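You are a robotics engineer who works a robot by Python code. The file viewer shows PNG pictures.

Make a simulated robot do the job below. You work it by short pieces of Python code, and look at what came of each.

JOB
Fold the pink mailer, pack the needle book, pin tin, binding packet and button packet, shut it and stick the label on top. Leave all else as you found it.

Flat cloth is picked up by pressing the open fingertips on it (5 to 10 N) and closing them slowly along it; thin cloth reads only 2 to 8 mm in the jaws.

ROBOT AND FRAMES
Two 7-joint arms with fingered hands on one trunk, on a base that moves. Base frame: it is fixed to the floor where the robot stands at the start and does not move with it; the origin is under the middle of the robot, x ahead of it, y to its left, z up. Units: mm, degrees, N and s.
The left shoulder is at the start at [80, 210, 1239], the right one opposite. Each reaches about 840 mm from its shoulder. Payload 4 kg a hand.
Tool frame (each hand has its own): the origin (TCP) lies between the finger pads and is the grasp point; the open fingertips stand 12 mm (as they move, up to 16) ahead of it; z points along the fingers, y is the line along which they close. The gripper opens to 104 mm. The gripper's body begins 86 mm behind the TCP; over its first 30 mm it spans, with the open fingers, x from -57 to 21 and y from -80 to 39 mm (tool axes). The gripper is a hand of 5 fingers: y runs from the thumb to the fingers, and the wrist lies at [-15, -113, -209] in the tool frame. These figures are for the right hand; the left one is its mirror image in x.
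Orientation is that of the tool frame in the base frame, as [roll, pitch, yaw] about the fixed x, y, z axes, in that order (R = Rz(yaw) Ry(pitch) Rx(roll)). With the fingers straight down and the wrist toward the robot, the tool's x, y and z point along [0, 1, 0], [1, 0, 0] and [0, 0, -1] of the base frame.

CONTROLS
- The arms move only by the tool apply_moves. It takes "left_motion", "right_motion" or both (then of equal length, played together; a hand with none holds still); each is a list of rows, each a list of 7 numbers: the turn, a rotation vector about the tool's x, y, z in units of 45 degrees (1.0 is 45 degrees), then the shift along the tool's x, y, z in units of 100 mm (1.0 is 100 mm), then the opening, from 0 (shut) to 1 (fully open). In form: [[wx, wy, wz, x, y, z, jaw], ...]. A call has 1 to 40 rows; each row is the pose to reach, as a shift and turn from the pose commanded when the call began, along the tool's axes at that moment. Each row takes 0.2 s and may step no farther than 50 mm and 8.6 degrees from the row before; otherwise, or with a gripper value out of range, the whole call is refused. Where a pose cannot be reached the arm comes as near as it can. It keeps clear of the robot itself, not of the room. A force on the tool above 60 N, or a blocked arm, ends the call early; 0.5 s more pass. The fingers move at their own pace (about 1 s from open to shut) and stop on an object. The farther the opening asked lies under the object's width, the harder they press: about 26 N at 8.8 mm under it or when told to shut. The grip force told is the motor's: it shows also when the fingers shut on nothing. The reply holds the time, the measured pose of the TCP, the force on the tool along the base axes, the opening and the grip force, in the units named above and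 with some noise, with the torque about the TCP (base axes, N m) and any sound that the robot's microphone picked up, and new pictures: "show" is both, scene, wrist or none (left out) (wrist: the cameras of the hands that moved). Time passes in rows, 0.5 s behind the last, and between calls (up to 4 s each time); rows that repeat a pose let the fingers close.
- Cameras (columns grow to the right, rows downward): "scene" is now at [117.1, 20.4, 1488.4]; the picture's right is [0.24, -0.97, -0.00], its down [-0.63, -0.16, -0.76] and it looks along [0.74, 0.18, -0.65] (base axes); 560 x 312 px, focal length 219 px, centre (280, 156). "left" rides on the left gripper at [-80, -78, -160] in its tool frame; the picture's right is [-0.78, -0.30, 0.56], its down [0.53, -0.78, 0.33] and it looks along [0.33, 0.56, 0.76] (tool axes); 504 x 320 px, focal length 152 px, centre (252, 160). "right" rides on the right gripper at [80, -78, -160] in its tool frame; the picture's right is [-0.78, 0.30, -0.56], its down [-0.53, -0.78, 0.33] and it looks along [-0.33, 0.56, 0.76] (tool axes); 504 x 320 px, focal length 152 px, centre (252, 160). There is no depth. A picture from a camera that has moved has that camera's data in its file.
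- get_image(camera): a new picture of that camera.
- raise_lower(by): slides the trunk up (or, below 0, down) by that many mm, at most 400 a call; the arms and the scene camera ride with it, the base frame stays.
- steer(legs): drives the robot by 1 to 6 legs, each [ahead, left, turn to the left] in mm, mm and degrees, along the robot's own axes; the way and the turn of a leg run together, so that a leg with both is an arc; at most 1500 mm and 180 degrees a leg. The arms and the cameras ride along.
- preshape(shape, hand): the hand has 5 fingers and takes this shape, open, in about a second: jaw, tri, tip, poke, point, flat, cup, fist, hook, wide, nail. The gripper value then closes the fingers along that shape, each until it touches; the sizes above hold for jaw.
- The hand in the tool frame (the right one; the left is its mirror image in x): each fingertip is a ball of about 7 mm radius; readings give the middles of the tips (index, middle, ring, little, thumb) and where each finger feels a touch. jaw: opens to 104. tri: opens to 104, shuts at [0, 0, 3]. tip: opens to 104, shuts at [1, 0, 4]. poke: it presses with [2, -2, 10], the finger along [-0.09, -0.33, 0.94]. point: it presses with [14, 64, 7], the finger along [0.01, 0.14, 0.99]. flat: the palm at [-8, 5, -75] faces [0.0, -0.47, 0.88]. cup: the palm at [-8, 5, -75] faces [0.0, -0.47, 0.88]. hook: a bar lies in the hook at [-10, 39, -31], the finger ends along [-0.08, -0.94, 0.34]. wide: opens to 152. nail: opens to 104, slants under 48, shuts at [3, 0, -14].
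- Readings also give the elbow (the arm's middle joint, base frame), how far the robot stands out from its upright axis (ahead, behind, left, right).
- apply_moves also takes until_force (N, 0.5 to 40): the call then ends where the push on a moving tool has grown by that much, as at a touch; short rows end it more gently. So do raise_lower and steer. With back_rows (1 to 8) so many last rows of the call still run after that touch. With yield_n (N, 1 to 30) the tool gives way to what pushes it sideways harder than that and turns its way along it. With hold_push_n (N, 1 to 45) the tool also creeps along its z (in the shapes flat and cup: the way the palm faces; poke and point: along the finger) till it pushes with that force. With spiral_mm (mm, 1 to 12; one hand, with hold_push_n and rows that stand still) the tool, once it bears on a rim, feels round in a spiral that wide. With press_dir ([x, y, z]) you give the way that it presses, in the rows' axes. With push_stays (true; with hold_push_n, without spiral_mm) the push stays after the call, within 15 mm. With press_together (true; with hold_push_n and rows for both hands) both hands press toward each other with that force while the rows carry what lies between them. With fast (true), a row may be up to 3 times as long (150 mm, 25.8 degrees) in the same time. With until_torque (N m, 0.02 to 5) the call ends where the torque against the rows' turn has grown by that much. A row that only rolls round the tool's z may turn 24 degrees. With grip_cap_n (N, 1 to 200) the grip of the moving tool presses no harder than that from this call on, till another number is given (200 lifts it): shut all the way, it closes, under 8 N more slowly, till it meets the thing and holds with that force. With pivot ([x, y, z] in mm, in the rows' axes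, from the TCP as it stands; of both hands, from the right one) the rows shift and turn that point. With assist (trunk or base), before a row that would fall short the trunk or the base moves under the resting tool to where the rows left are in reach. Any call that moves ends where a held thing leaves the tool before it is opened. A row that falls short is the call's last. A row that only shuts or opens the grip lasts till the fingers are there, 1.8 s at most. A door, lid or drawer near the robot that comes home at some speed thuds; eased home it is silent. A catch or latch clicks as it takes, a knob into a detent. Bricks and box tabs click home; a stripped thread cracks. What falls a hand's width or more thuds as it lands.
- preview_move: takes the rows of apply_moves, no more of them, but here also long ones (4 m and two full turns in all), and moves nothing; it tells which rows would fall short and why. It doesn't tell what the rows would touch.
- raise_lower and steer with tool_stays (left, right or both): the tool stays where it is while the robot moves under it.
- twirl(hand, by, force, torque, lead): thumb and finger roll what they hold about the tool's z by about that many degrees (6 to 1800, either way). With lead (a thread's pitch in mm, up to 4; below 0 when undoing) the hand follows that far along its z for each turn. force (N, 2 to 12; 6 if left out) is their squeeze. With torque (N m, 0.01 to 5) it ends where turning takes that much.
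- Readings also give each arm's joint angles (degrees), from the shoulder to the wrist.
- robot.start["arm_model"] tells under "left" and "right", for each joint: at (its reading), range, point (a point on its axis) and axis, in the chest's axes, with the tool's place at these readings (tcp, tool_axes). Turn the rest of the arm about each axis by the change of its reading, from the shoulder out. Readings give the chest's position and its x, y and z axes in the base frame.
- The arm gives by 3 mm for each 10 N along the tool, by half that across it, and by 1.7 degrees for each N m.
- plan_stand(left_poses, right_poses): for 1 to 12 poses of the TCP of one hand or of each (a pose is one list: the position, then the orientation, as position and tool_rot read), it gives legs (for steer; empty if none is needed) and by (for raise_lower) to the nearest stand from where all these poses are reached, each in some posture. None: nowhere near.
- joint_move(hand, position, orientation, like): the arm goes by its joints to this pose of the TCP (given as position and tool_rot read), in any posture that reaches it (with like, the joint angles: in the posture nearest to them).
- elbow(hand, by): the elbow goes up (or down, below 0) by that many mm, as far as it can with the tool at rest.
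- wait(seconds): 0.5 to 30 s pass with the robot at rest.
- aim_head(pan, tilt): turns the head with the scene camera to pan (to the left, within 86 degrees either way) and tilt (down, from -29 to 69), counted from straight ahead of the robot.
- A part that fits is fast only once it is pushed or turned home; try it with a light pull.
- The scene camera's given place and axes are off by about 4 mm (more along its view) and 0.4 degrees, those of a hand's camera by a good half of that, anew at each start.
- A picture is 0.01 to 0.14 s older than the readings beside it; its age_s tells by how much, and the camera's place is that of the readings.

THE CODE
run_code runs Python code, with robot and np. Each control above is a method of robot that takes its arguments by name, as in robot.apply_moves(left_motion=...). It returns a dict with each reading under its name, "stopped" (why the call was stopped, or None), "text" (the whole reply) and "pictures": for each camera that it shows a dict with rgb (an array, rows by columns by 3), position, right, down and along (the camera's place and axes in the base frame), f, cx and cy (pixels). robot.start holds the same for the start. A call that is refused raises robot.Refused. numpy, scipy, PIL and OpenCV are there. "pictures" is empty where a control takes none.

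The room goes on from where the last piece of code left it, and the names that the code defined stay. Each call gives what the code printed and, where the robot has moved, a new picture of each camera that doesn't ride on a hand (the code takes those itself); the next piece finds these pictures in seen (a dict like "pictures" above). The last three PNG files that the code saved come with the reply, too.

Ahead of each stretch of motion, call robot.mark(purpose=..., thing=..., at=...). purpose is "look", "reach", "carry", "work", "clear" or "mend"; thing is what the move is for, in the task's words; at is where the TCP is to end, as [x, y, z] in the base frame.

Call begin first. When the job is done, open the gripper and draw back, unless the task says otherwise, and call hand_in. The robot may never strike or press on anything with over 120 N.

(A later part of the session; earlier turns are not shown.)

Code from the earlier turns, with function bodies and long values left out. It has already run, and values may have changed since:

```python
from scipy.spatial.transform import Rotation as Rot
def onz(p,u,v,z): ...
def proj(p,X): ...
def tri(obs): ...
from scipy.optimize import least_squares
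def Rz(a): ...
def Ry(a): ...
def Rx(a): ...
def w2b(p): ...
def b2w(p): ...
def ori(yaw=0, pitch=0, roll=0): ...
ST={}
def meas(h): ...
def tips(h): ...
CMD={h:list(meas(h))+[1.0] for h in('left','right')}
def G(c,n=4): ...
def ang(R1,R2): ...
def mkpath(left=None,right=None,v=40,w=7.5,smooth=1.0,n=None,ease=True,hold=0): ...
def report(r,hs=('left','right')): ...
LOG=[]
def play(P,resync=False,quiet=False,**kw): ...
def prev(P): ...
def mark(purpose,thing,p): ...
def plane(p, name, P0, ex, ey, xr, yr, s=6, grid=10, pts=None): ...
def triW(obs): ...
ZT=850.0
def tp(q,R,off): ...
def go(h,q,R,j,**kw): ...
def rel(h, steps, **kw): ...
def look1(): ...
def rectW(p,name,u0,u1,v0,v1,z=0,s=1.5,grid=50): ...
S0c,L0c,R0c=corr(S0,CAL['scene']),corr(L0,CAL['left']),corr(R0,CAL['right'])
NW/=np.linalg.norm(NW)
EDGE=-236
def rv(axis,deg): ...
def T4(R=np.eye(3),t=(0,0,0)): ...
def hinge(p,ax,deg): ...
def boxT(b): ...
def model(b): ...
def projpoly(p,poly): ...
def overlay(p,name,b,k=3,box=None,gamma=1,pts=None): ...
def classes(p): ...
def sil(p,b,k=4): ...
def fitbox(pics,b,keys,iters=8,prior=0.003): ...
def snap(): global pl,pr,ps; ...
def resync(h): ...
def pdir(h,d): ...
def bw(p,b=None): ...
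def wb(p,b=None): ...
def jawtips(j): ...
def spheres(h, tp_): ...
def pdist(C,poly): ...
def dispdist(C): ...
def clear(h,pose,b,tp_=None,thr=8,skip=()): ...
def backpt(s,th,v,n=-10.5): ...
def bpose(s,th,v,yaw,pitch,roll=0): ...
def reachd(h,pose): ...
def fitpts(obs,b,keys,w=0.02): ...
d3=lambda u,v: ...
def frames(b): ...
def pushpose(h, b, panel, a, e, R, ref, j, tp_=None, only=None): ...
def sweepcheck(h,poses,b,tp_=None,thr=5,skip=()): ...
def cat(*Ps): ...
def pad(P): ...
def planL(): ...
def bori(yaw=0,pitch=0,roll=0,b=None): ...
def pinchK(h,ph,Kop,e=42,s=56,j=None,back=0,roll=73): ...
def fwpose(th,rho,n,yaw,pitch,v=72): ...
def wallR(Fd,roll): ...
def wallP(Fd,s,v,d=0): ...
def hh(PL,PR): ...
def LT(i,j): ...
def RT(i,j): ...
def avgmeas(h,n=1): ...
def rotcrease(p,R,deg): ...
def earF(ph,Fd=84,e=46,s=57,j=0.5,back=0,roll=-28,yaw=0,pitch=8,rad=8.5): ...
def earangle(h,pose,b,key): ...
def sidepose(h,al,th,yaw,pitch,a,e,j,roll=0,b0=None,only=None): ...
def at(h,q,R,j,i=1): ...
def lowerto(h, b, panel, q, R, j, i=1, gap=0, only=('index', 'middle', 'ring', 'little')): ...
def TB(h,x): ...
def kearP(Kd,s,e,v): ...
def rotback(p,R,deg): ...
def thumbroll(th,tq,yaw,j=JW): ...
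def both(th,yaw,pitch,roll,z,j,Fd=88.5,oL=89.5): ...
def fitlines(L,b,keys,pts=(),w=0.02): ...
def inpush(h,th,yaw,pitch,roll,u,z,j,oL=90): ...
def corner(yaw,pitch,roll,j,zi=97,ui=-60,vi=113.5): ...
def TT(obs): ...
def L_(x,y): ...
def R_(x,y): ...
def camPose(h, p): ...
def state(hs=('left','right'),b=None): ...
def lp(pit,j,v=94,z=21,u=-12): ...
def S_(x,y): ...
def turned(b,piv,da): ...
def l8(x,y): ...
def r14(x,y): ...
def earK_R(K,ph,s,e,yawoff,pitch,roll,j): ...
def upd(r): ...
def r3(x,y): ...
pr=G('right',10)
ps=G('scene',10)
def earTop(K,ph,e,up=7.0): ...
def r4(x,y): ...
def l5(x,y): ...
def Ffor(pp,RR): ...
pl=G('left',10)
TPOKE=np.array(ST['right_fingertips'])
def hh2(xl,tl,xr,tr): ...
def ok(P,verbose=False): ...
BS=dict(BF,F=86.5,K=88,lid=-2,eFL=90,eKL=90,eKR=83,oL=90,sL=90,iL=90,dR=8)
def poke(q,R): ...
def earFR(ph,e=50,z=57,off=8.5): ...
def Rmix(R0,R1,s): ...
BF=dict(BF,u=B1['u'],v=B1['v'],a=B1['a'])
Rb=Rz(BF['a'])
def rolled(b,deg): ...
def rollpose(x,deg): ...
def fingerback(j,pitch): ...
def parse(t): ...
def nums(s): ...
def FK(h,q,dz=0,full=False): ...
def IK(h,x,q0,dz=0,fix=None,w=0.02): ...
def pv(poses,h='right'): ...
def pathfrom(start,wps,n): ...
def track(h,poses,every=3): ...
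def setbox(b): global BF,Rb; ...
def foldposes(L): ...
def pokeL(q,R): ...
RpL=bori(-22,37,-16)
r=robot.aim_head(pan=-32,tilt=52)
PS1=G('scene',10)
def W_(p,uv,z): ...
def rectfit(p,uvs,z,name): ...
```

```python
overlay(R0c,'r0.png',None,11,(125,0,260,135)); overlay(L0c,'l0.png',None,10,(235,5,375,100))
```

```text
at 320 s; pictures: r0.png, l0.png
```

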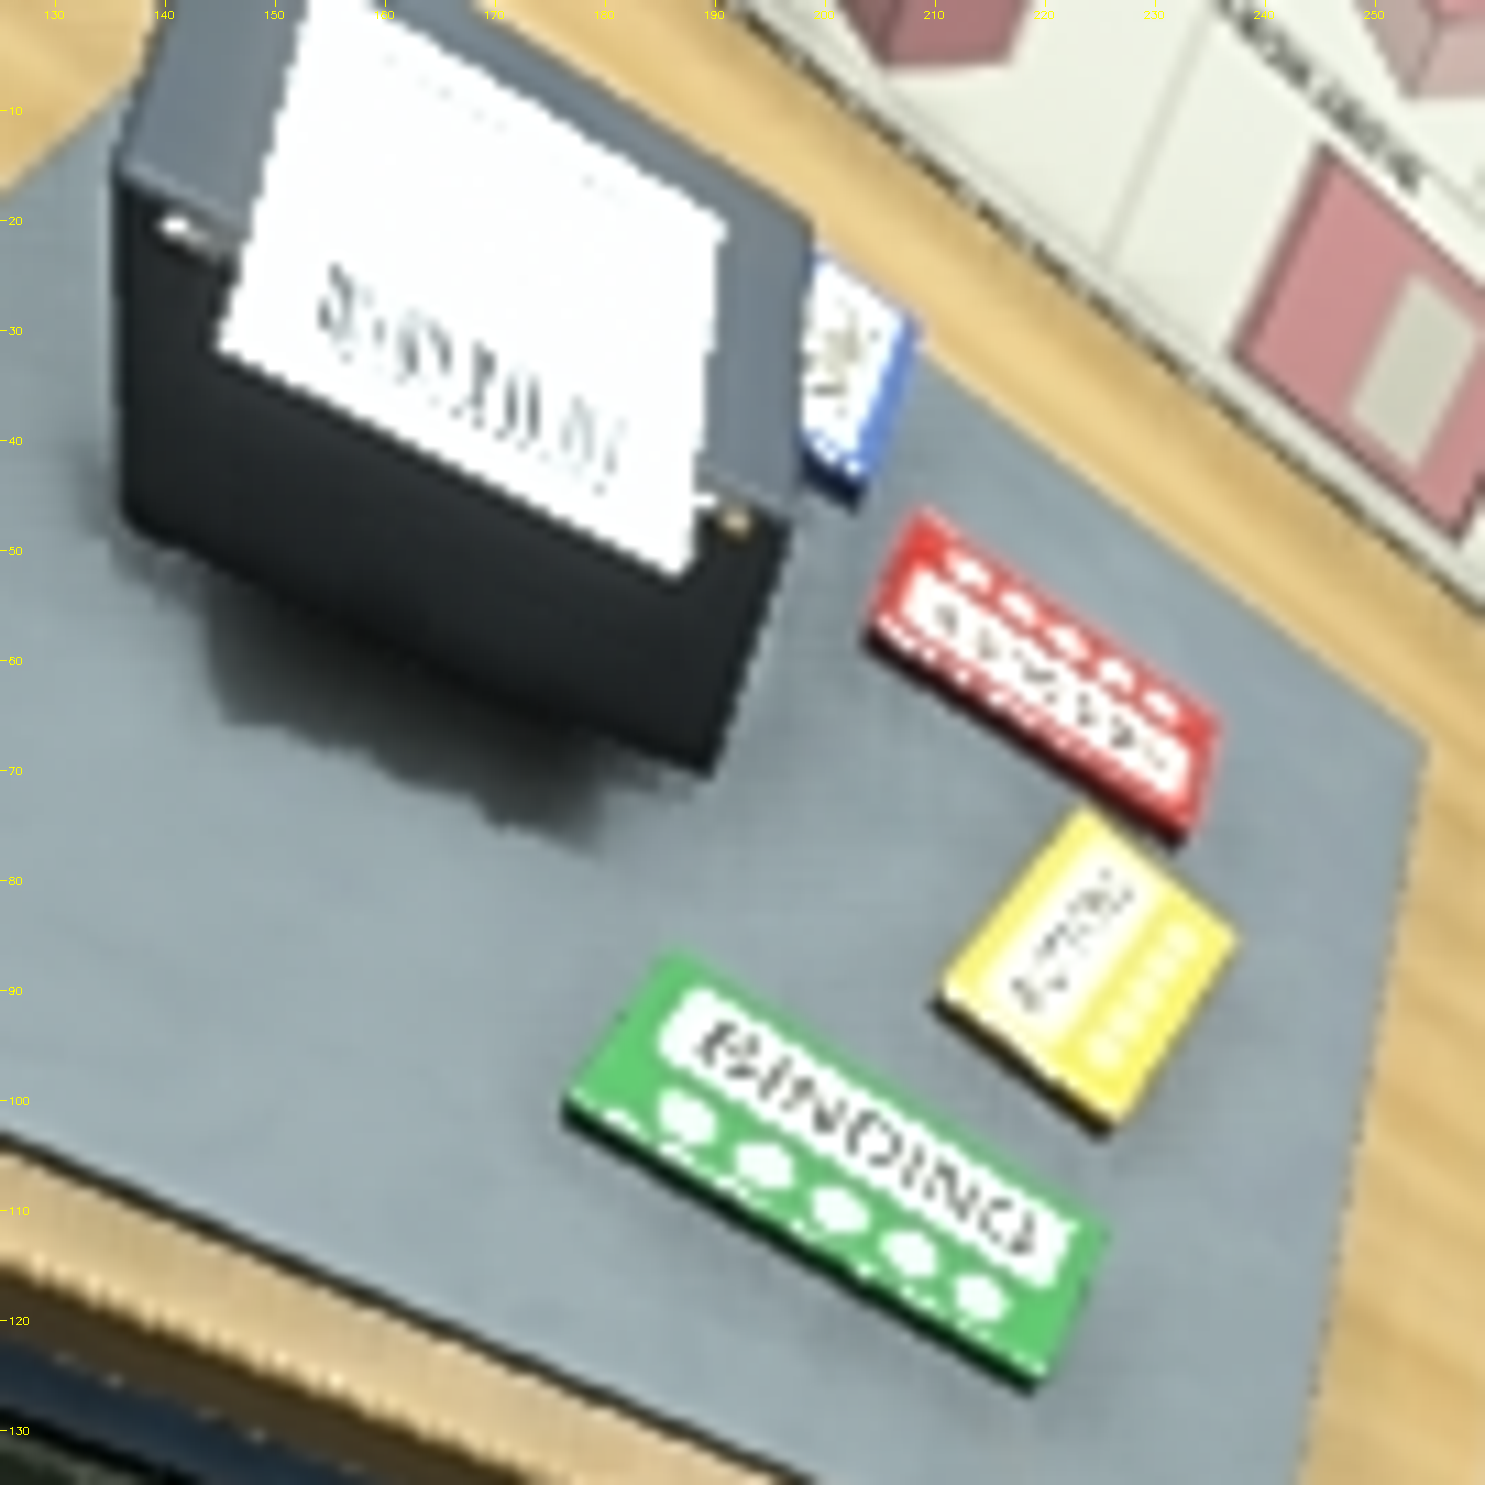

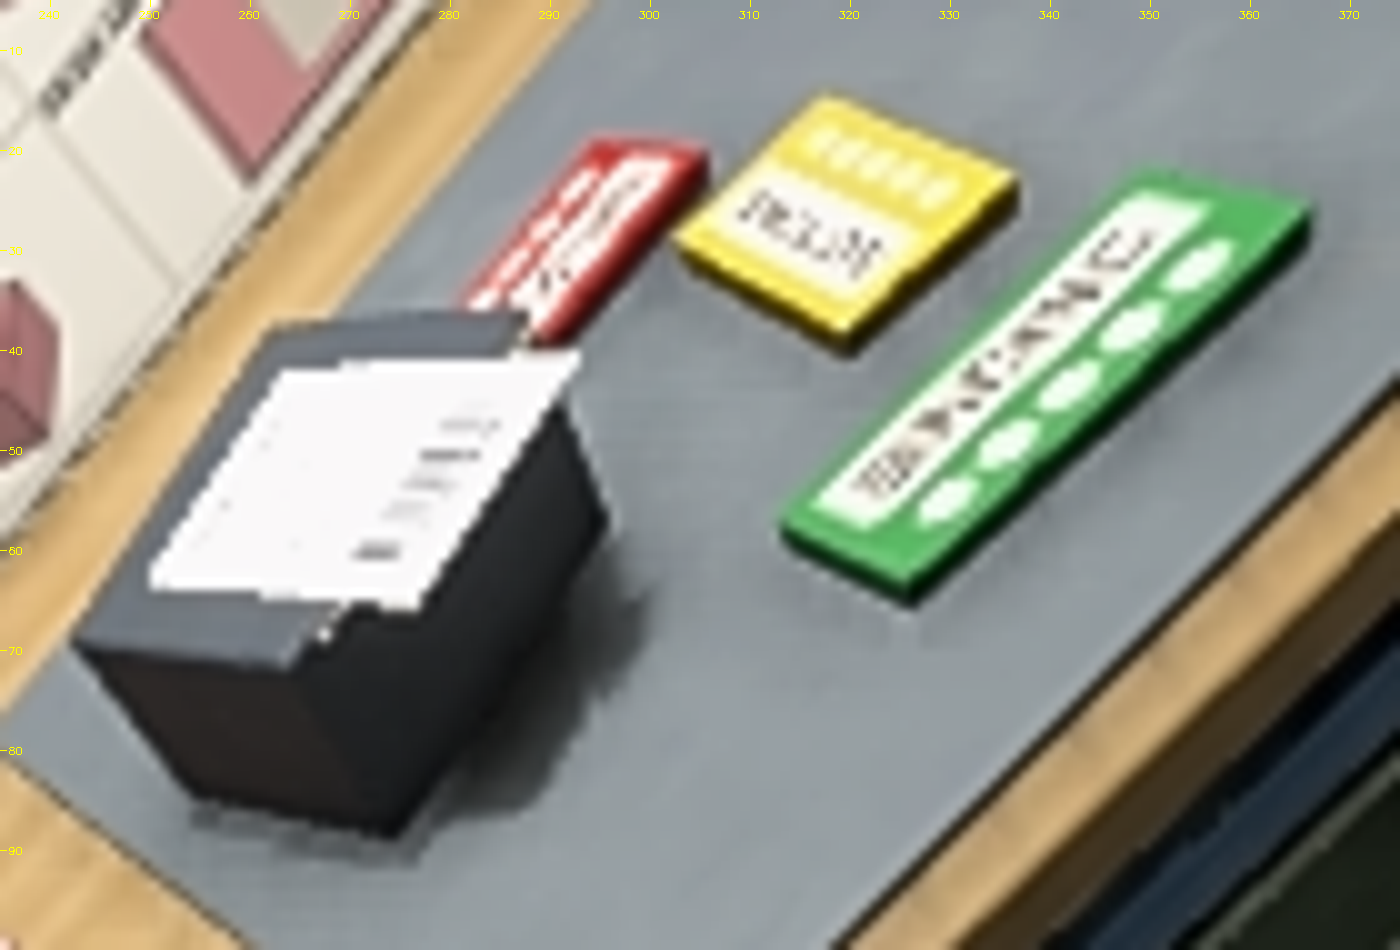

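```python
def corners(it,z=None):
    c=np.array([it['u'],it['v'],it['z'] if z is None else z]); R=Rz(it['a'])
    # order: far-left, far-right, near-right, near-left  (a = heading, L along heading, Wd across)
    return np.array([c+R@np.array([sx*it['L']/2,sy*it['W']/2,0]) for sx,sy in[(1,1),(1,-1),(-1,-1),(-1,1)]])
def fititem(obs,it,keys=('u','v','z','a','L','W'),w=0.01):
    it=dict(it); x0=np.array([it[k] for k in keys],float)
    def f(x):
        d=dict(it); d.update(zip(keys,x)); Q=corners(d); Q0=corners(d,d.get('z0',3))
        return np.concatenate([proj(p,w2b(Q[i] if i<4 else Q0[i-4]))-np.array(uv) for p,i,uv in obs]+[w*(x-x0)])
    s=least_squares(f,x0,loss='soft_l1'); it.update(zip(keys,[float(v) for v in s.x])); print({k:round(it[k],1) for k in keys},'rms %.2f'%np.sqrt((s.fun[:2*len(obs)]**2).mean())); return it
OB={}
OB['red']=[(PS1,0,(337.3,146)),(PS1,1,(365.3,143.8)),(PS1,2,(369.7,157)),(PS1,3,(341.5,158.7)),(R0c,0,(208.5,46)),(R0c,1,(236.3,65)),(R0c,2,(233.5,75.8)),(R0c,3,(204,56.5)),(L0c,1,(294.3,18.3)),(L0c,2,(306,19.5)),(S0c,1,(355,139.5)),(S0c,2,(358.3,147.3))]
OB['yel']=[(PS1,0,(362,161.5)),(PS1,1,(378.5,163.2)),(PS1,2,(381.3,187.8)),(PS1,3,(363.5,185.7)),(R0c,0,(223.3,72.7)),(R0c,1,(237.7,85.3)),(R0c,2,(226.8,102.3)),(R0c,3,(210.3,89.8)),(L0c,0,(302.3,29)),(L0c,1,(317.5,14)),(L0c,2,(337,22.7)),(L0c,3,(319.5,38.5)),(S0c,0,(352,150)),(S0c,2,(366.3,166.2)),(S0c,3,(352.5,164.5))]
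OB['grn']=[(PS1,0,(349.5,196.3)),(R0c,0,(186,85.7)),(R0c,1,(226.3,111.7)),(R0c,2,(220,125.5)),(R0c,3,(176.3,99.5)),(L0c,0,(313,57.5)),(L0c,1,(349.5,11.5)),(L0c,2,(366.5,15.5)),(L0c,3,(325.5,63.3)),(S0c,0,(341,169.7)),(S0c,1,(370,171.7)),(S0c,2,(373,182)),(S0c,3,(341.7,180))]
OB['blu']=[(PS1,0,(316,131.7)),(PS1,1,(328.8,130.8)),(R0c,1,(209,29)),(R0c,2,(204,44.3)),(S0c,0,(317.5,131)),(S0c,1,(327.5,131))]
OB['disp']=[(PS1,0,(296.5,149)),(PS1,1,(329.5,142)),(PS1,2,(345,167)),(PS1,3,(308.5,176)),(R0c,1,(199,20)),(R0c,2,(197.3,47)),(R0c,3,(135.5,15.7)),(L0c,0,(242,68.7)),(L0c,1,(262,37.7)),(L0c,2,(287.5,36)),(L0c,3,(263.5,72)),(S0c,0,(302.3,136.7)),(S0c,3,(310,152))]
OB['lab']=[(PS1,0,(305.5,152.3)),(PS1,1,(328.5,147.7)),(PS1,2,(344.5,177.7)),(PS1,3,(319.5,184)),(R0c,1,(191,20)),(R0c,2,(187.3,52.7)),(R0c,3,(144.7,31.7)),(L0c,0,(249.7,63.7)),(L0c,1,(262.7,42)),(L0c,2,(293.5,40)),(L0c,3,(276.7,66)),(S0c,0,(308.7,138.5)),(S0c,2,(336.3,153.7)),(S0c,3,(318,156.3))]
IT={}
for k,it in dict(red=dict(u=-214,v=-527,z=15,a=-28,L=59,W=101),yel=dict(u=-316,v=-509,z=15,a=-41,L=96,W=54),grn=dict(u=-391,v=-424,z=15,a=-37,L=59,W=118),blu=dict(u=-115,v=-478,z=15,a=-27,L=85,W=50),disp=dict(u=-206,v=-373,z=75,a=-16,L=107,W=116),lab=dict(u=-234,v=-368,z=75,a=-16,L=119,W=78)).items():
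    print(k,end=' '); IT[k]=fititem(OB[k],it)
for nm,obs in [('mat NL',[(R0c,184/3,224/3),(L0c,880/3,371/3),(S0c,298,193)]),('mat NR',[(R0c,720/3,453/3),(L0c,1241/3,7/3),(S0c,1187/3,580/3)]),('mat FR',[(R0c,254.8,67.3),(S0c,366,132.3),(PS1,377.5,129.3)]),
   ('disp foot NR',[(R0c,189.7,70.7),(L0c,296,57),(S0c,335,161)]),('disp foot NL',[(R0c,136,47.5),(L0c,274.7,89),(S0c,309.3,164.8),(PS1,307.5,187.7)])]:
    X,e=tri([(p,(u,v)) for p,u,v in obs]) if False else tri(obs); print(nm,b2w(X).round(1),e)
```

```text
red {'u': -215.7, 'v': -526.0, 'z': 16.7, 'a': -27.6, 'L': 58.2, 'W': 100.8} rms 0.37
yel {'u': -318.6, 'v': -507.6, 'z': 17.2, 'a': -41.3, 'L': 96.3, 'W': 54.6} rms 0.39
grn {'u': -396.3, 'v': -419.8, 'z': 21.7, 'a': -34.8, 'L': 53.2, 'W': 115.3} rms 2.47
blu {'u': -120.5, 'v': -474.6, 'z': 18.4, 'a': -25.2, 'L': 88.4, 'W': 49.8} rms 0.10
disp {'u': -208.8, 'v': -373.3, 'z': 78.0, 'a': -15.9, 'L': 106.4, 'W': 117.3} rms 0.47
lab {'u': -237.4, 'v': -365.6, 'z': 80.7, 'a': -16.4, 'L': 119.1, 'W': 77.7} rms 0.37
mat NL [-349.8 -185.     6.7] [array([-0.3, -0.2]), array([-0.6,  0.8]), array([ 0.7, -0.1])]
mat NR [-523.9 -492.6   10. ] [array([-0.3,  0.2]), array([-0.3,  0.1]), array([ 0.2, -0.1])]
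mat FR [-176.1 -694.5    1.9] [array([0.1, 0.2]), array([-0.2, -0.1]), array([0.1, 0.1])]
disp foot NR [-278.6 -413.5    9.5] [array([-0.2, -0.2]), array([-0.1,  0.4]), array([ 0.3, -0.1])]
disp foot NL [-245.5 -302.9    9.2] [array([ 0.8, -0.2]), array([-0.1, -0.2]), array([0. , 0.1]), array([-0.4,  0.5])]
at 320 s; pictures: none, as the robot has not moved
```

```python
OB['grn']=[o for o in OB['grn'] if not(o[0] is L0c and o[1] in(1,2))]+[(L0c,1,(349.5,21.5)),(L0c,2,(366.2,25.5))]
IT['grn']=fititem(OB['grn'],IT['grn'])
def dispdist(C):
    d=IT['disp']; Q=(C-[d['u'],d['v'],0])@Rz(d['a'])
    return np.sqrt(np.maximum(0,np.maximum(-92-Q[:,0],Q[:,0]-55))**2+np.maximum(0,np.abs(Q[:,1])-60)**2+np.maximum(0,C[:,2]-82)**2)
def armcheck(h,poses,q=None,b=None):
    q=np.array(ST[h+'_joint angles'],float) if q is None else q; md=mb=mt=999; q6=[]
    for x in poses:
        q,e=IK(h,x,q,w=0.05); pts=FK(h,q,0,True)[2]; E,Wr=pts[3],pts[5]; C=np.array([E+(Wr-E)*s for s in np.linspace(0,1,8)])
        md=min(md,(dispdist(C)-55).min()); mt=min(mt,(np.hypot(np.maximum(0,EDGE-C@NW),np.maximum(0,C[:,2]))-55).min()); q6.append(q[5])
        mb=min(mb,min((pdist(C,v)-55).min() for v in model(b or BS).values()))
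    print(h,'forearm to disp %.0f table %.0f box %.0f; q6 %.0f..%.0f'%(md,mt,mb,min(q6),max(q6)),'q end',q.round()); return q
FF=np.array([0,.883,.47]); FN_=np.array([0,-.47,.883])
def flatR(h,out=12,down=0,lean=0):
    s=1 if h=='left' else -1
    f=np.array([1,0,0.]); n=np.array([0,-s,0.]); M=Rz(s*out)@Ry(down)@Rx(s*lean)
    f,n=M@f,M@n; return Rb@np.c_[np.cross(f,n),f,n]@np.c_[[1,0,0],FF,FN_].T
def flatpose(h,q,R,along=85,x=-22):
    s=-1 if h=='left' else 1
    return [bw(q,BF)-R@(np.array([s*x,5,-75])+along*FF),R,1.0]
def grasp(it,yaw,z,j,dx=8):
    R=ori(yaw,0,0); return [np.array([it['u'],it['v'],z])+R[:,0]*dx,R,j]
xLw=flatpose('left',[78,212,196],flatR('left',14,8))
pL=meas('left')[0]
wl=[[pL+Rb@np.array([-6,3,18.]),RpL,1.0],[pL+Rb@np.array([-40,50,48.]),RpL,1.0],[bw([-70,70,185],BF),Rmix(RpL,xLw[1],.55),1.0],xLw]
pR,RR=CMD['right'][:2]
g=grasp(IT['red'],IT['red']['a'],70,.8)
wr=[[pR,RR,.35],[pR+[0,0,12],RR,.4],[pR+[0,0,75],RR,.45],[bw([-60,-200,140],BF),Rmix(RR,g[1],.3),.6],[np.array([-212,-400,140.]),Rmix(RR,g[1],.8),.8],[g[0]+[0,10,45],g[1],.8],g]
Pl=mkpath(left=wl,v=42,w=8,smooth=.7); Pr=mkpath(right=wr,v=44,w=8,smooth=.7)
print(len(Pl['left']),len(Pr['right']))
n=len(Pr['right'])+1
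P={'left':Pl['left']+[Pl['left'][-1]]*(n-len(Pl['left'])),'right':[[pR,RR,.35]]+Pr['right']}
print(ok(P),[hh2(a,TPOKE,b,jawtips(b[2]))[0] for a,b in zip(P['left'],P['right'])][:8])
sweepcheck('left',P['left'][1:],BS,TPOKE,15); sweepcheck('right',P['right'][3:],BS,None,15)
armcheck('left',P['left']); qg=armcheck('right',P['right'])
```

```text
{'u': -395.0, 'v': -420.4, 'z': 18.8, 'a': -35.4, 'L': 53.5, 'W': 114.2} rms 0.32
14 19
True [12, 27, 56, 62, 71, 101, 139, 181]
left 19 rows; near: {}
right 17 rows; near: {}
left forearm to disp 396 table 145 box 142; q6 -73..-45 q end [ 48.  28. -39.  90.  73. -45.  43.]
right forearm to disp 63 table 46 box 61; q6 -112..-89 q end [ 32.  20.  25. 104.   9. -91. -28.]
at 320 s; pictures: scene
```

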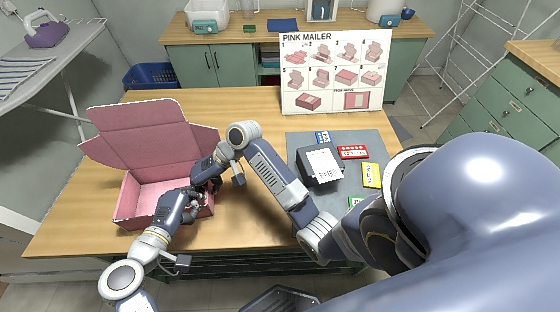

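```python
def pit(R,d): return R@Rx(-d) if False else R@Rot.from_rotvec([np.radians(-d),0,0]).as_matrix()
print(ang(pit(ori(20,0,0),10),ori(20,10,0)))
wr=[[pR,RR,.35],[pR+[0,0,12],RR,.4],[pR+[0,0,72],RR,.45],[bw([-60,-200,128],BF),ori(42,10,0),.6],[np.array([-212,-400,130.]),ori(-8,10,0),.8],[g[0]+[0,12,42],pit(g[1],5),.8],g]
Pr=mkpath(right=wr,v=44,w=8,smooth=.7); n=len(Pr['right'])+1
P={'left':Pl['left']+[Pl['left'][-1]]*(n-len(Pl['left'])),'right':[[pR,RR,.35]]+Pr['right']}
sweepcheck('right',P['right'][3:],BS,None,30); armcheck('right',P['right'])
if ok(P):
    mark('reach','needle book',g[0])
    r=play(P,grip_cap_n=12); state(); snap()
    overlay(ps,'s.png',BS,3); overlay(pl,'l.png',BS,3,gamma=.7)
    overlay(pr,'r.png',None,3,pts=list(corners(IT['red']))+list(corners(IT['blu']))+list(corners(IT['yel'])))
```

```text
0.0
right 17 rows; near: {'indextip>eFR': (20, 0), 'middletip>eFR': (21, 0), 'ringtip>eFR': (27, 0), 'thumbtip>eFR': (20, 0), 'middletip>eKR': (27, 0), 'ringtip>eKR': (24, 0), 'littletip>eKR': (27, 0), 'indextip>oR': (22, 0), 'middletip>oR': (23, 0), 'ringtip>oR': (23, 0), 'littletip>oR': (26, 0), 'thumb>oR': (29, 0), 'thumbtip>oR': (18, 0), 'index>sR': (25, 0), 'indextip>sR': (16, 0), 'middle>sR': (29, 0), 'middletip>sR': (17, 0), 'ring>sR': (30, 0), 'ringtip>sR': (17, 0), 'littletip>sR': (20, 0), 'thumb>sR': (29, 0), 'thumbtip>sR': (18, 0), 'index>iR': (25, 0), 'indextip>iR': (16, 0), 'middle>iR': (29, 0), 'middletip>iR': (16, 0), 'ring>iR': (30, 0), 'ringtip>iR': (17, 0), 'littletip>iR': (20, 0), 'thumbtip>iR': (24, 0), 'thumbtip>disp': (25, 13)}
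right forearm to disp 63 table 46 box 61; q6 -99..-89 q end [ 31.  21.  27. 104.   9. -91. -29.]
t 325.4 stopped: None
  left p [ 23.1 178.3 228.9] err [-0.1  2.   2.1] aerr 0.5 F [ 0.2  0.2 -0.7] T [0.02 0.01 0.01] w 0.0 g 0.2 q [ 50.  27. -40.  91.  74. -45.  43.] elb [-440.  295.  115.]
  right p [-209.6 -519.4   68.5] err [ 2.4 -0.4 -1.5] aerr 0.6 F [ 1.1  0.2 -0.4] T [-0.02 -0.01  0.02] w 82.2 g 0.2 q [ 32.  20.  27. 105.  10. -92. -29.] elb [-427. -266.   97.]
  > left joints allow a turn about the tool's z of: [120.0, -150.0]
  > right joints allow a turn about the tool's z of: [210.0, -180.0]
left tips [[47.4, 133.8, 229.1], [10.0, 167.2, 221.4], [-1.4, 170.1, 206.6], [-7.5, 171.7, 195.1], [16.3, 163.1, 236.8]] 
   touch [None, None, None, None, None] Fbox [ 0.1  0.3 -0.7]
right tips [[89.6, -601.9, 62.4], [86.9, -618.8, 62.6], [83.7, -636.3, 65.9], [79.6, -649.3, 80.9], [-9.1, -592.6, 64.7]] 
   touch [None, None, None, None, None] Fbox [ 1.   0.5 -0.4]
at 325 s; pictures: scene, s.png, l.png, r.png
```

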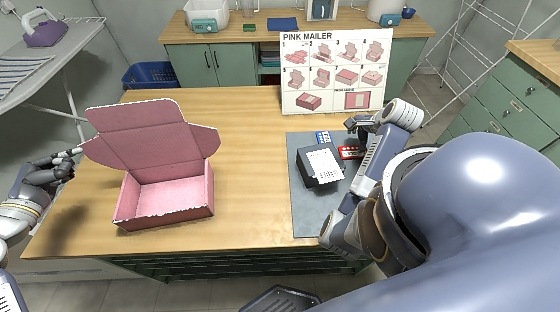

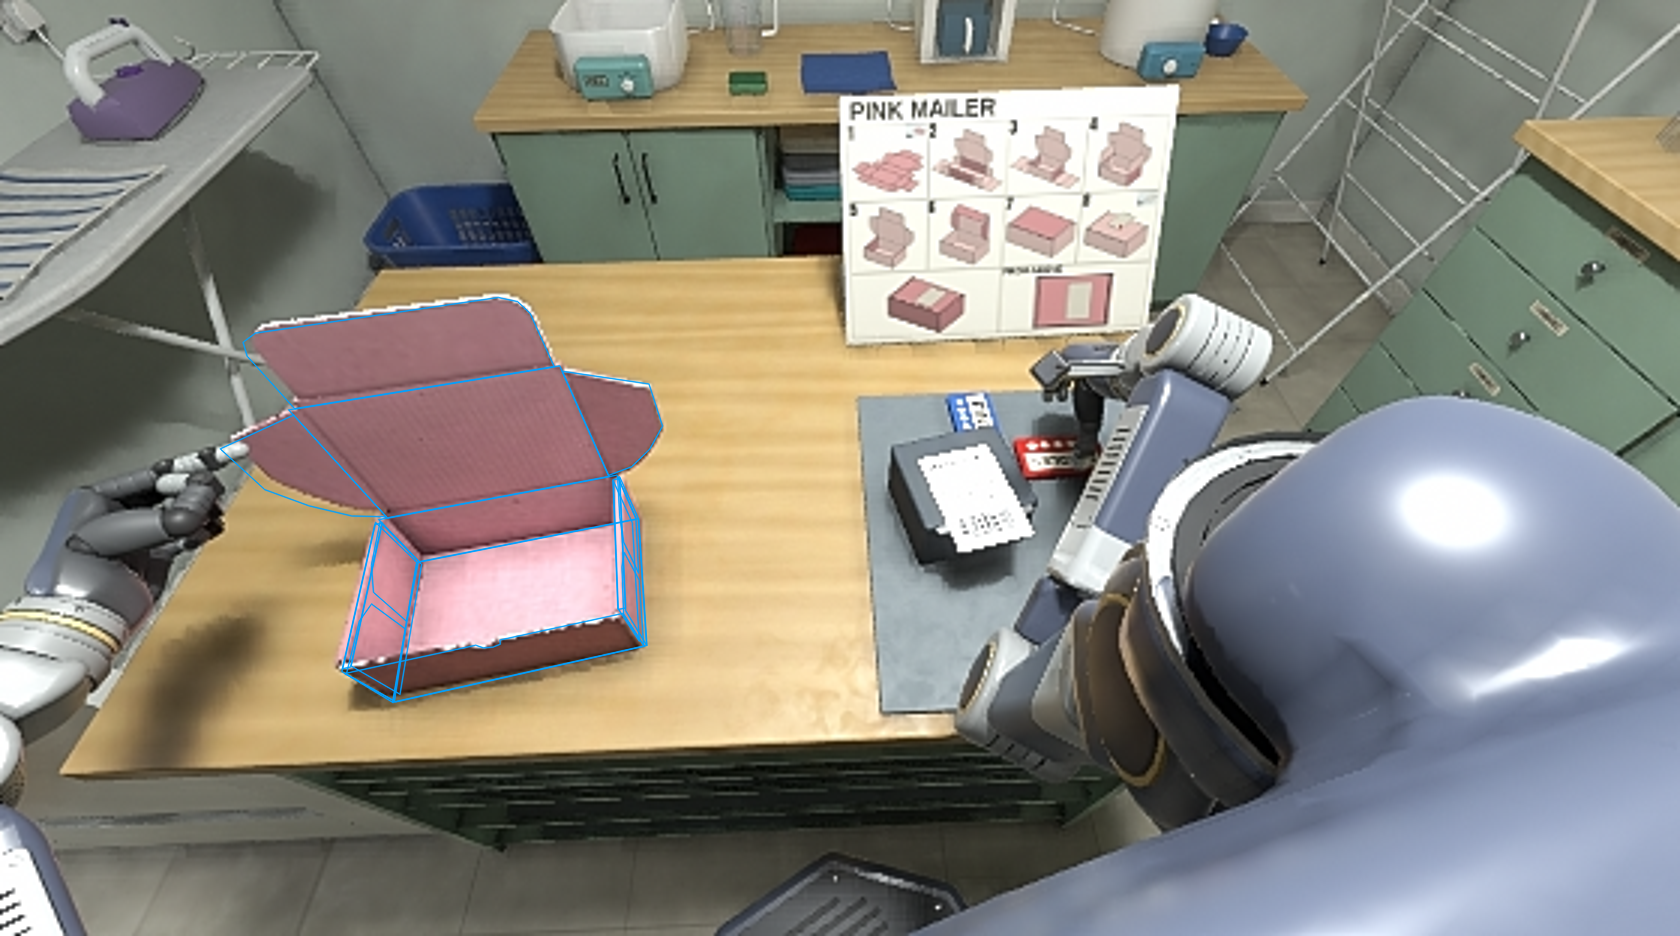

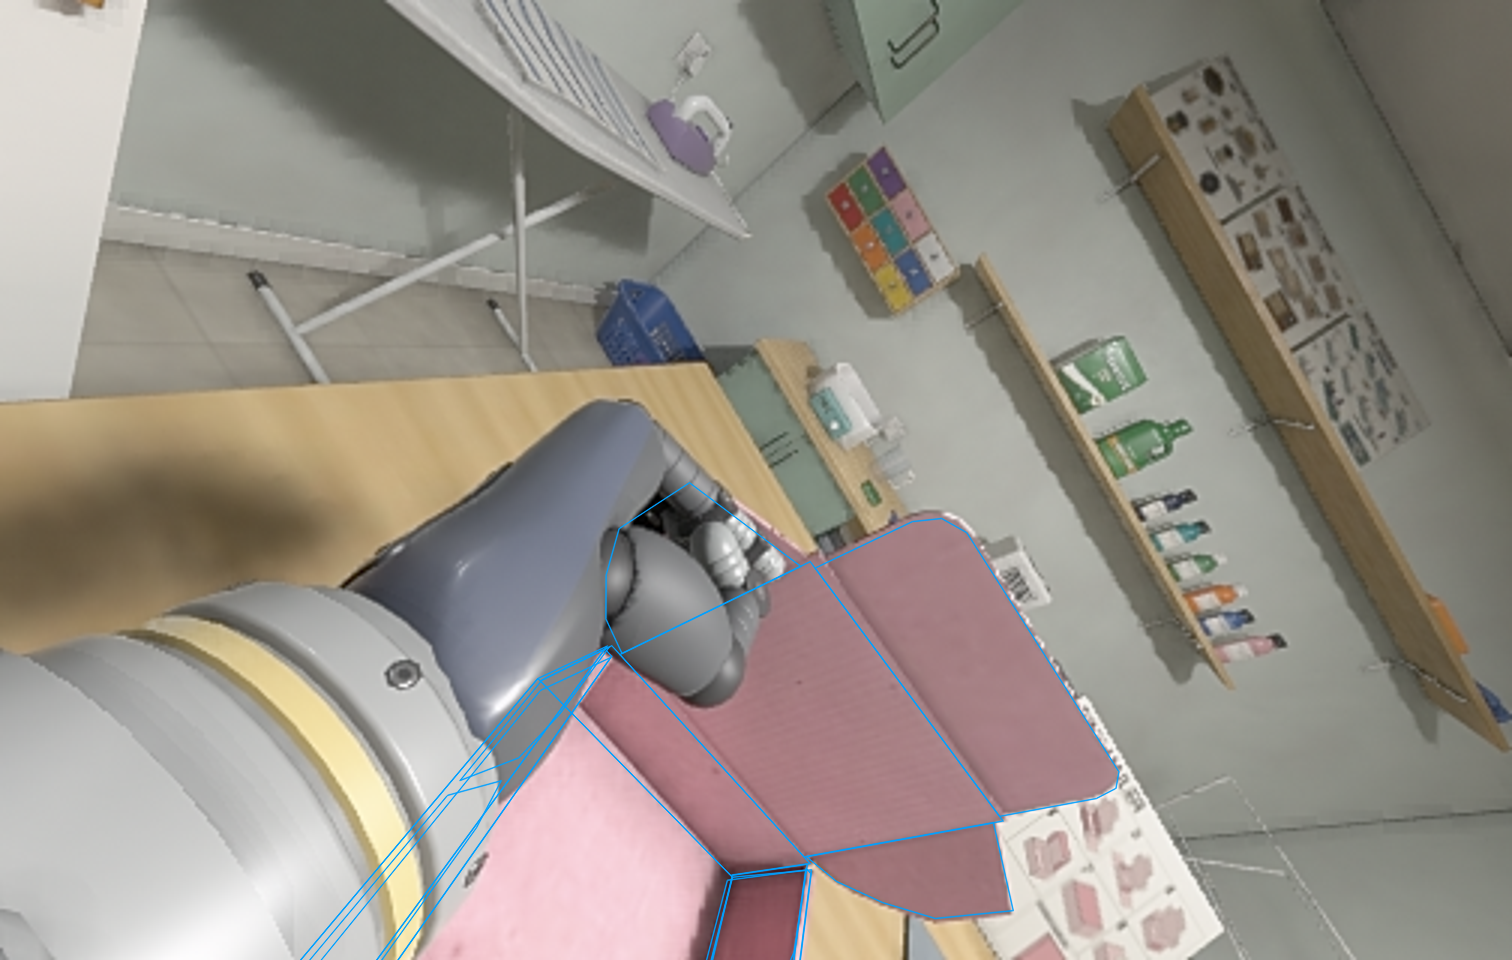

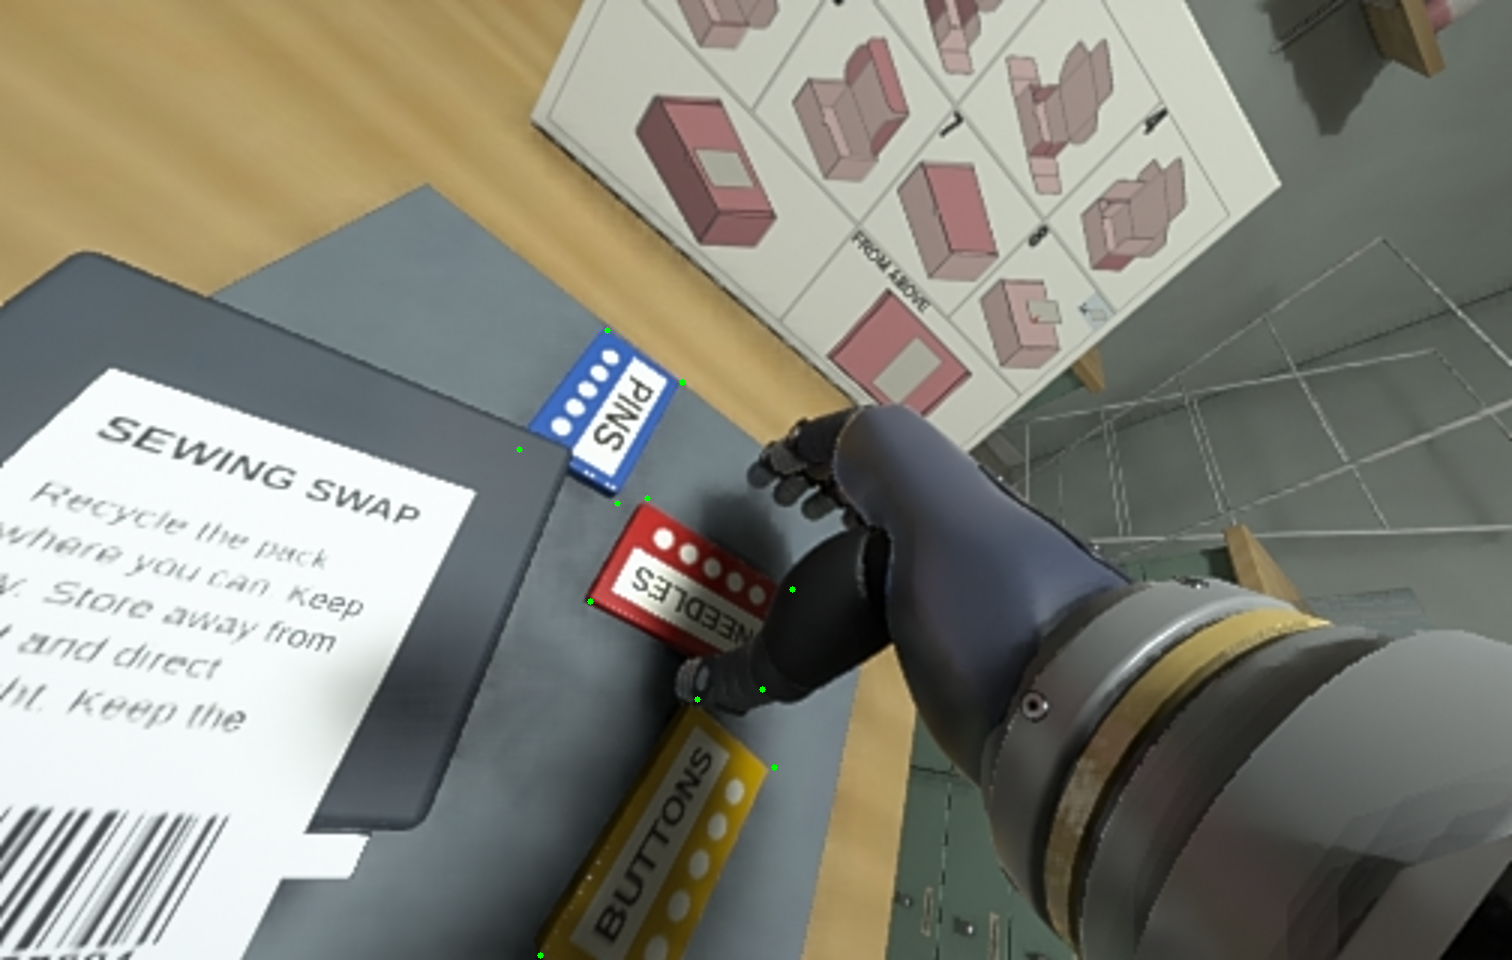

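```python
PR1=G('right',8)
overlay(PR1,'r.png',None,8,(165,100,300,270),gamma=.8)
OB['red']+=[(PR1,0,(642/3,502/3)),(PR1,3,(586/3,595/3))]*2
OB['blu']+=[(PR1,0,(607/3,329/3)),(PR1,1,(683/3,381/3)),(PR1,2,(613/3,490/3))]*2
OB['yel']+=[(PR1,0,(693/3,703/3)),(PR1,1,(768/3,769/3)),(PR1,3,(538/3,951/3))]*2
for k in('red','blu','yel'): IT[k]=fititem(OB[k],IT[k])
X,e=tri([(PR1,428/3,184/3),(PS1,286,132.5),(S0c,294.3,132.2),(L0c,701/3,238/3)]); print(b2w(X),e)
print(np.array(ST['right_fingertips']))
```

```text
{'u': -216.1, 'v': -524.2, 'z': 17.2, 'a': -28.0, 'L': 54.3, 'W': 102.5} rms 0.53
{'u': -115.0, 'v': -474.8, 'z': 16.0, 'a': -27.6, 'L': 84.3, 'W': 50.4} rms 0.49
{'u': -318.6, 'v': -506.4, 'z': 16.7, 'a': -41.2, 'L': 93.7, 'W': 54.3} rms 0.51
[  -0.78904534 -379.61571358    2.76974946] [array([0.4, 1.6]), array([-0.2,  0.2]), array([ 0.2, -0.2]), array([-0.4, -0. ])]
[[  6.3  49.1   4.4]
 [-10.8  49.1   4.1]
 [-28.6  48.7   0.7]
 [-42.   46.6 -14.3]
 [ -0.2 -49.8   2.6]]
at 325 s; pictures: r.png
```

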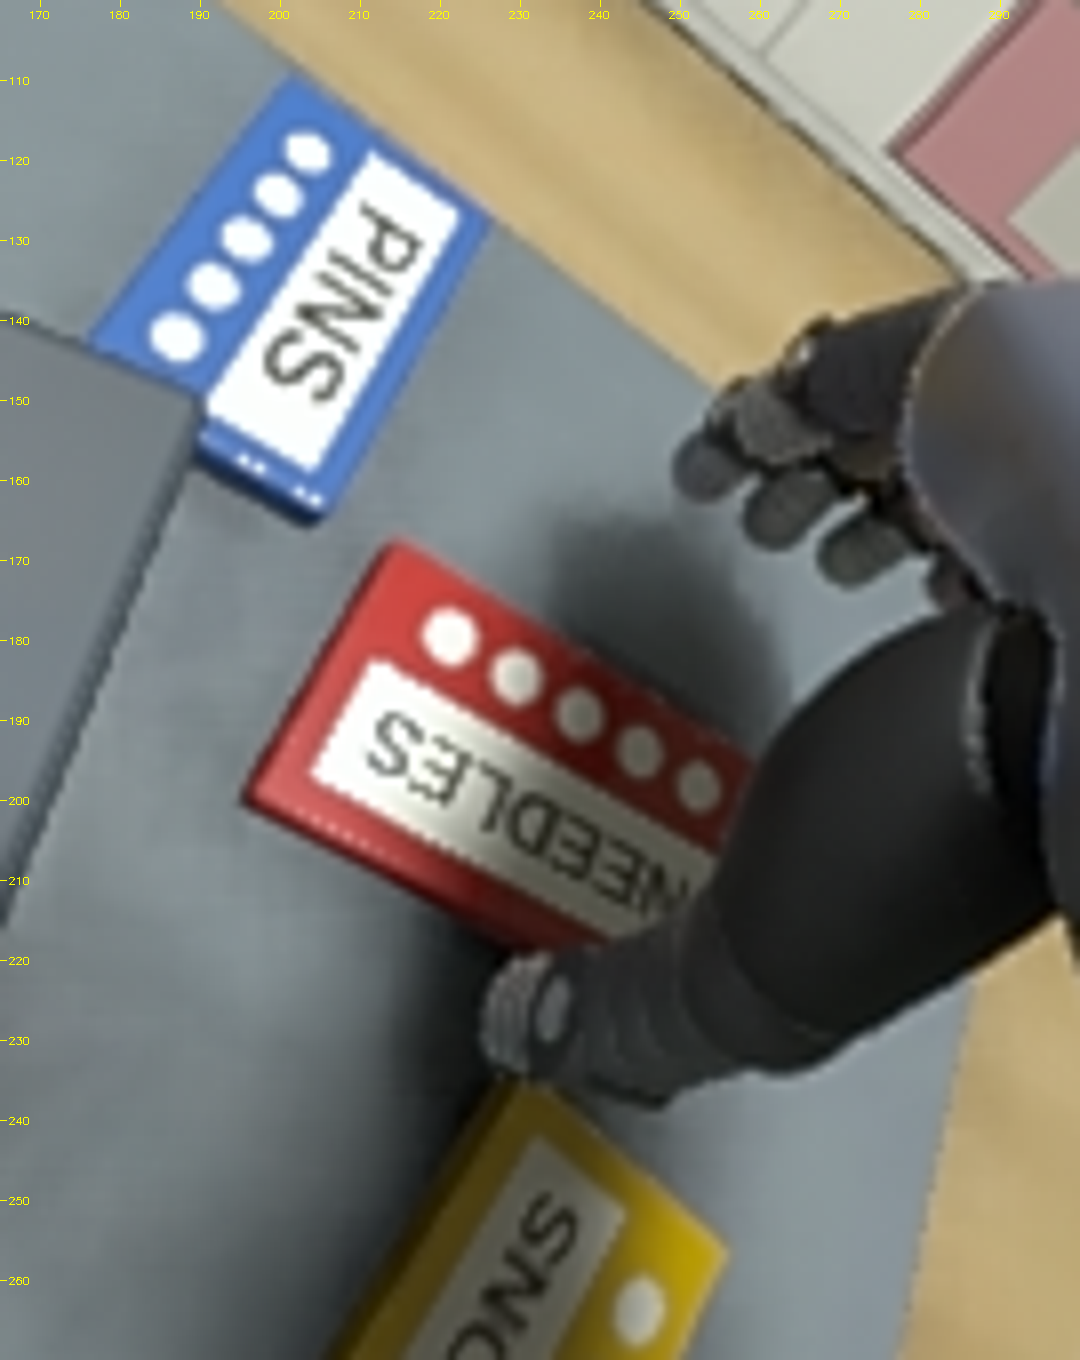

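```python
g=grasp(IT['red'],IT['red']['a'],26,.72,7); g[0]=g[0]-[1.5,0,0]
P=mkpath(right=[g],v=20)
if ok(P):
    r=play(P,quiet=True)
    g2=[g[0]-[0,0,16],g[1],.72]
    r=play(mkpath(right=[g2],n=4,ease=False),until_force=2.0)
    print([t.round(1).tolist() for t in tips('right')],ST['right_touch'])
```

```text
t 327.7 stopped: stopped in row 3 (right hand): the force on the tool changed by as much as was asked; the commanded pose now lies on the row's line, as far along as the tool got
  left p [ 23.3 178.2 228.7] err [0.1 1.9 1.9] aerr 0.5 F [-0.6  0.3  0.4] T [-0.01  0.01 -0.02] w 0.0 g 0.1 q [ 50.  27. -40.  91.  74. -45.  43.] elb [-440.  295.  115.]
  right p [-211.4 -518.    22.1] err [0. 0. 0.] aerr 0.0 F [ 0.2 -0.6  0.5] T [ 0.02 -0.04  0.02] w 74.7 g 0.1 q [ 30.  14.  28. 102.  12. -82. -29.] elb [-454. -251.   95.]
  > right joints allow a turn about the tool's z of: [210.0, -180.0]
  > stopped in row 3 (right hand): the force on the tool changed by as much as was asked; the commanded pose now lies on the row's line, as far along as the tool got
[[-169.2, -533.4, 17.6], [-176.9, -548.8, 17.7], [-184.8, -563.4, 21.5], [-189.7, -576.9, 36.0], [-251.3, -498.2, 19.8]] [None, None, None, None, None]
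at 328 s; pictures: scene
```

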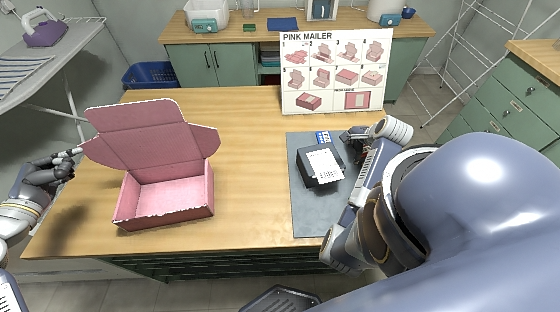

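```python
g2=[np.r_[g[0][:2],12.5],g[1],.72]
r=play(mkpath(right=[g2],n=3,ease=False),until_force=3.5)
print([t.round(1).tolist() for t in tips('right')],ST['right_touch']); snap(); overlay(pr,'r.png',None,6,(165,110,320,270),gamma=.7)
```

```text
t 328.7 stopped: stopped in row 2 (right hand): the force on the tool changed by as much as was asked; the commanded pose now lies on the row's line, as far along as the tool got
  left p [ 23.2 178.3 228.7] err [0.  2.  1.9] aerr 0.5 F [-0.1 -0.3 -0.4] T [-0.01 -0.04  0.02] w 0.0 g 0.0 q [ 50.  27. -40.  91.  74. -45.  43.] elb [-440.  295.  115.]
  right p [-211.6 -518.1   21.6] err [0. 0. 0.] aerr 0.0 F [ 0.3 -0.4  1. ] T [-0.06 -0.01 -0.01] w 74.7 g 0.0 q [ 30.  14.  28. 101.  12. -82. -29.] elb [-452. -249.   91.]
  > right_touch: [-, [-9.7, 45.2, 11.2], -, -, -]
  > right joints allow a turn about the tool's z of: [210.0, -180.0]
  > stopped in row 2 (right hand): the force on the tool changed by as much as was asked; the commanded pose now lies on the row's line, as far along as the tool got
[[-169.3, -533.5, 17.2], [-177.7, -548.0, 17.0], [-185.0, -563.6, 21.1], [-189.8, -577.0, 35.6], [-251.4, -498.3, 19.2]] [None, [-9.7, 45.2, 11.2], None, None, None]
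at 329 s; pictures: scene, r.png
```

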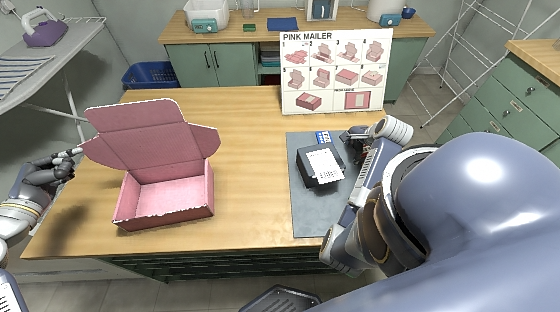

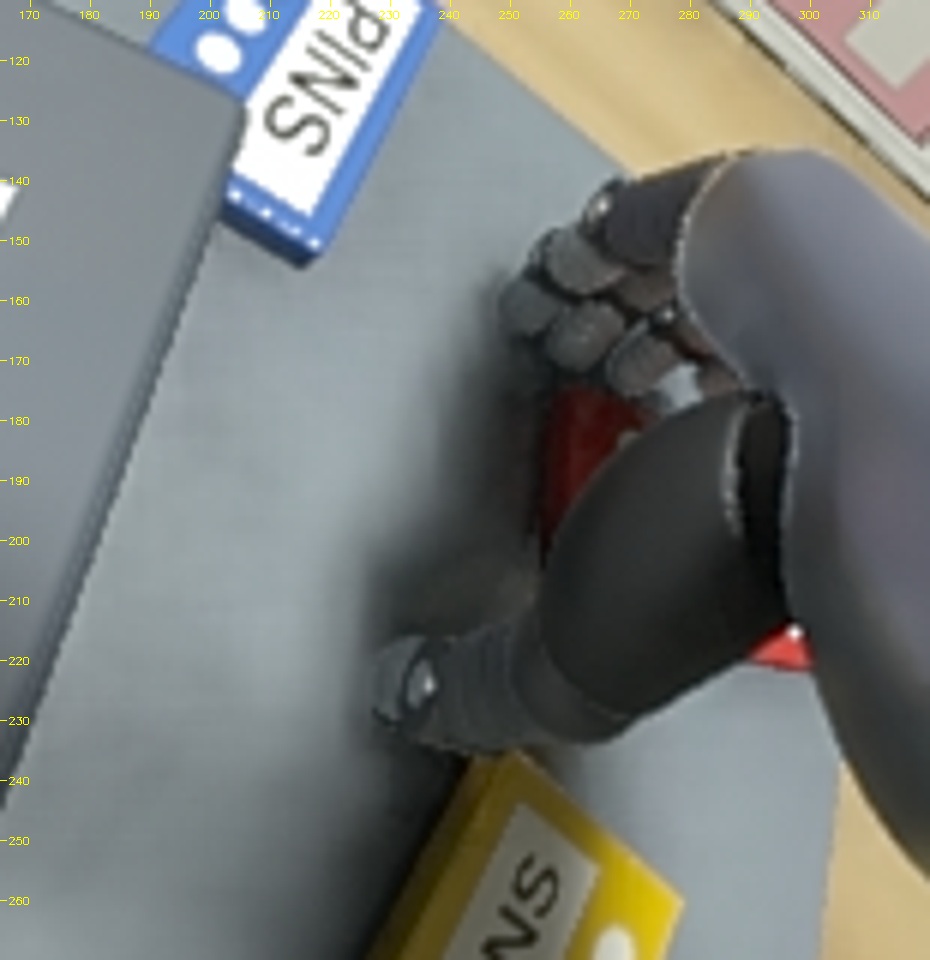

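```python
snap()
overlay(pr,'r.png',None,3,gamma=.7,pts=list(corners(IT['red']))+list(corners(IT['blu']))+list(corners(IT['yel'])))
overlay(ps,'s.png',None,10,(285,105,405,215),gamma=.8,pts=list(corners(IT['red']))+list(corners(IT['blu']))+list(corners(IT['yel'])))
print(LOG[-3][:1500]); print('heard' in LOG[-3],'heard' in LOG[-2],'heard' in LOG[-1])
```

```text
time: 326.7
left_position: [663.1, 608.7, 1078.9]
left_tool_rot: [-117.3, 82.2, -140.1]
left_force: [0.3, 0.4, -0.2]
left_torque: [0.0, 0.01, 0.02]
left_width: 0.0
left_grasp_force: 0.0
left_shape: poke
left_fingertips: [[-2.0, 0.9, 2.6], [9.4, -3.0, -46.7], [25.4, -7.6, -55.6], [37.5, -9.6, -60.1], [-6.6, -3.0, -40.4]]
left_joint angles: [50.5, 27.2, -40.1, 91.0, 73.6, -45.1, 43.0]
left_elbow: [243.6, 379.7, 964.8]
right_position: [962.8, -61.1, 874.1]
right_tool_rot: [-179.6, -0.3, 105.1]
right_force: [-0.2, -0.4, 0.0]
right_torque: [0.0, 0.02, 0.0]
right_width: 74.5
right_grasp_force: 0.1
right_shape: jaw
right_fingertips: [[6.0, 44.6, 4.4], [-11.3, 44.9, 4.2], [-27.9, 44.7, 0.3], [-42.0, 46.6, -14.3], [-1.0, -44.5, 2.5]]
right_joint angles: [30.4, 14.7, 27.5, 101.9, 11.6, -83.1, -29.2]
right_elbow: [606.9, -21.6, 942.3]
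right joints allow a turn about the tool's z of: [210.0, -180.0]
trunk travel left (down, up): [-612.0, 228.0]
robot x, y, heading: [348.9, 52.5, 43.0]
stands out: [640.0, 270.0, 399.0, 571.0]
chest position: [351.4, 51.6, 1236.6]
chest axes: [[0.7312, 0.6822, -0.002], [-0.6822, 0.7312, 0.0002], [0.0016, 0.0012, 1.0]]
head pan, tilt: [-32.1, 51.9]
False False False
at 329 s; pictures: r.png, s.png
```

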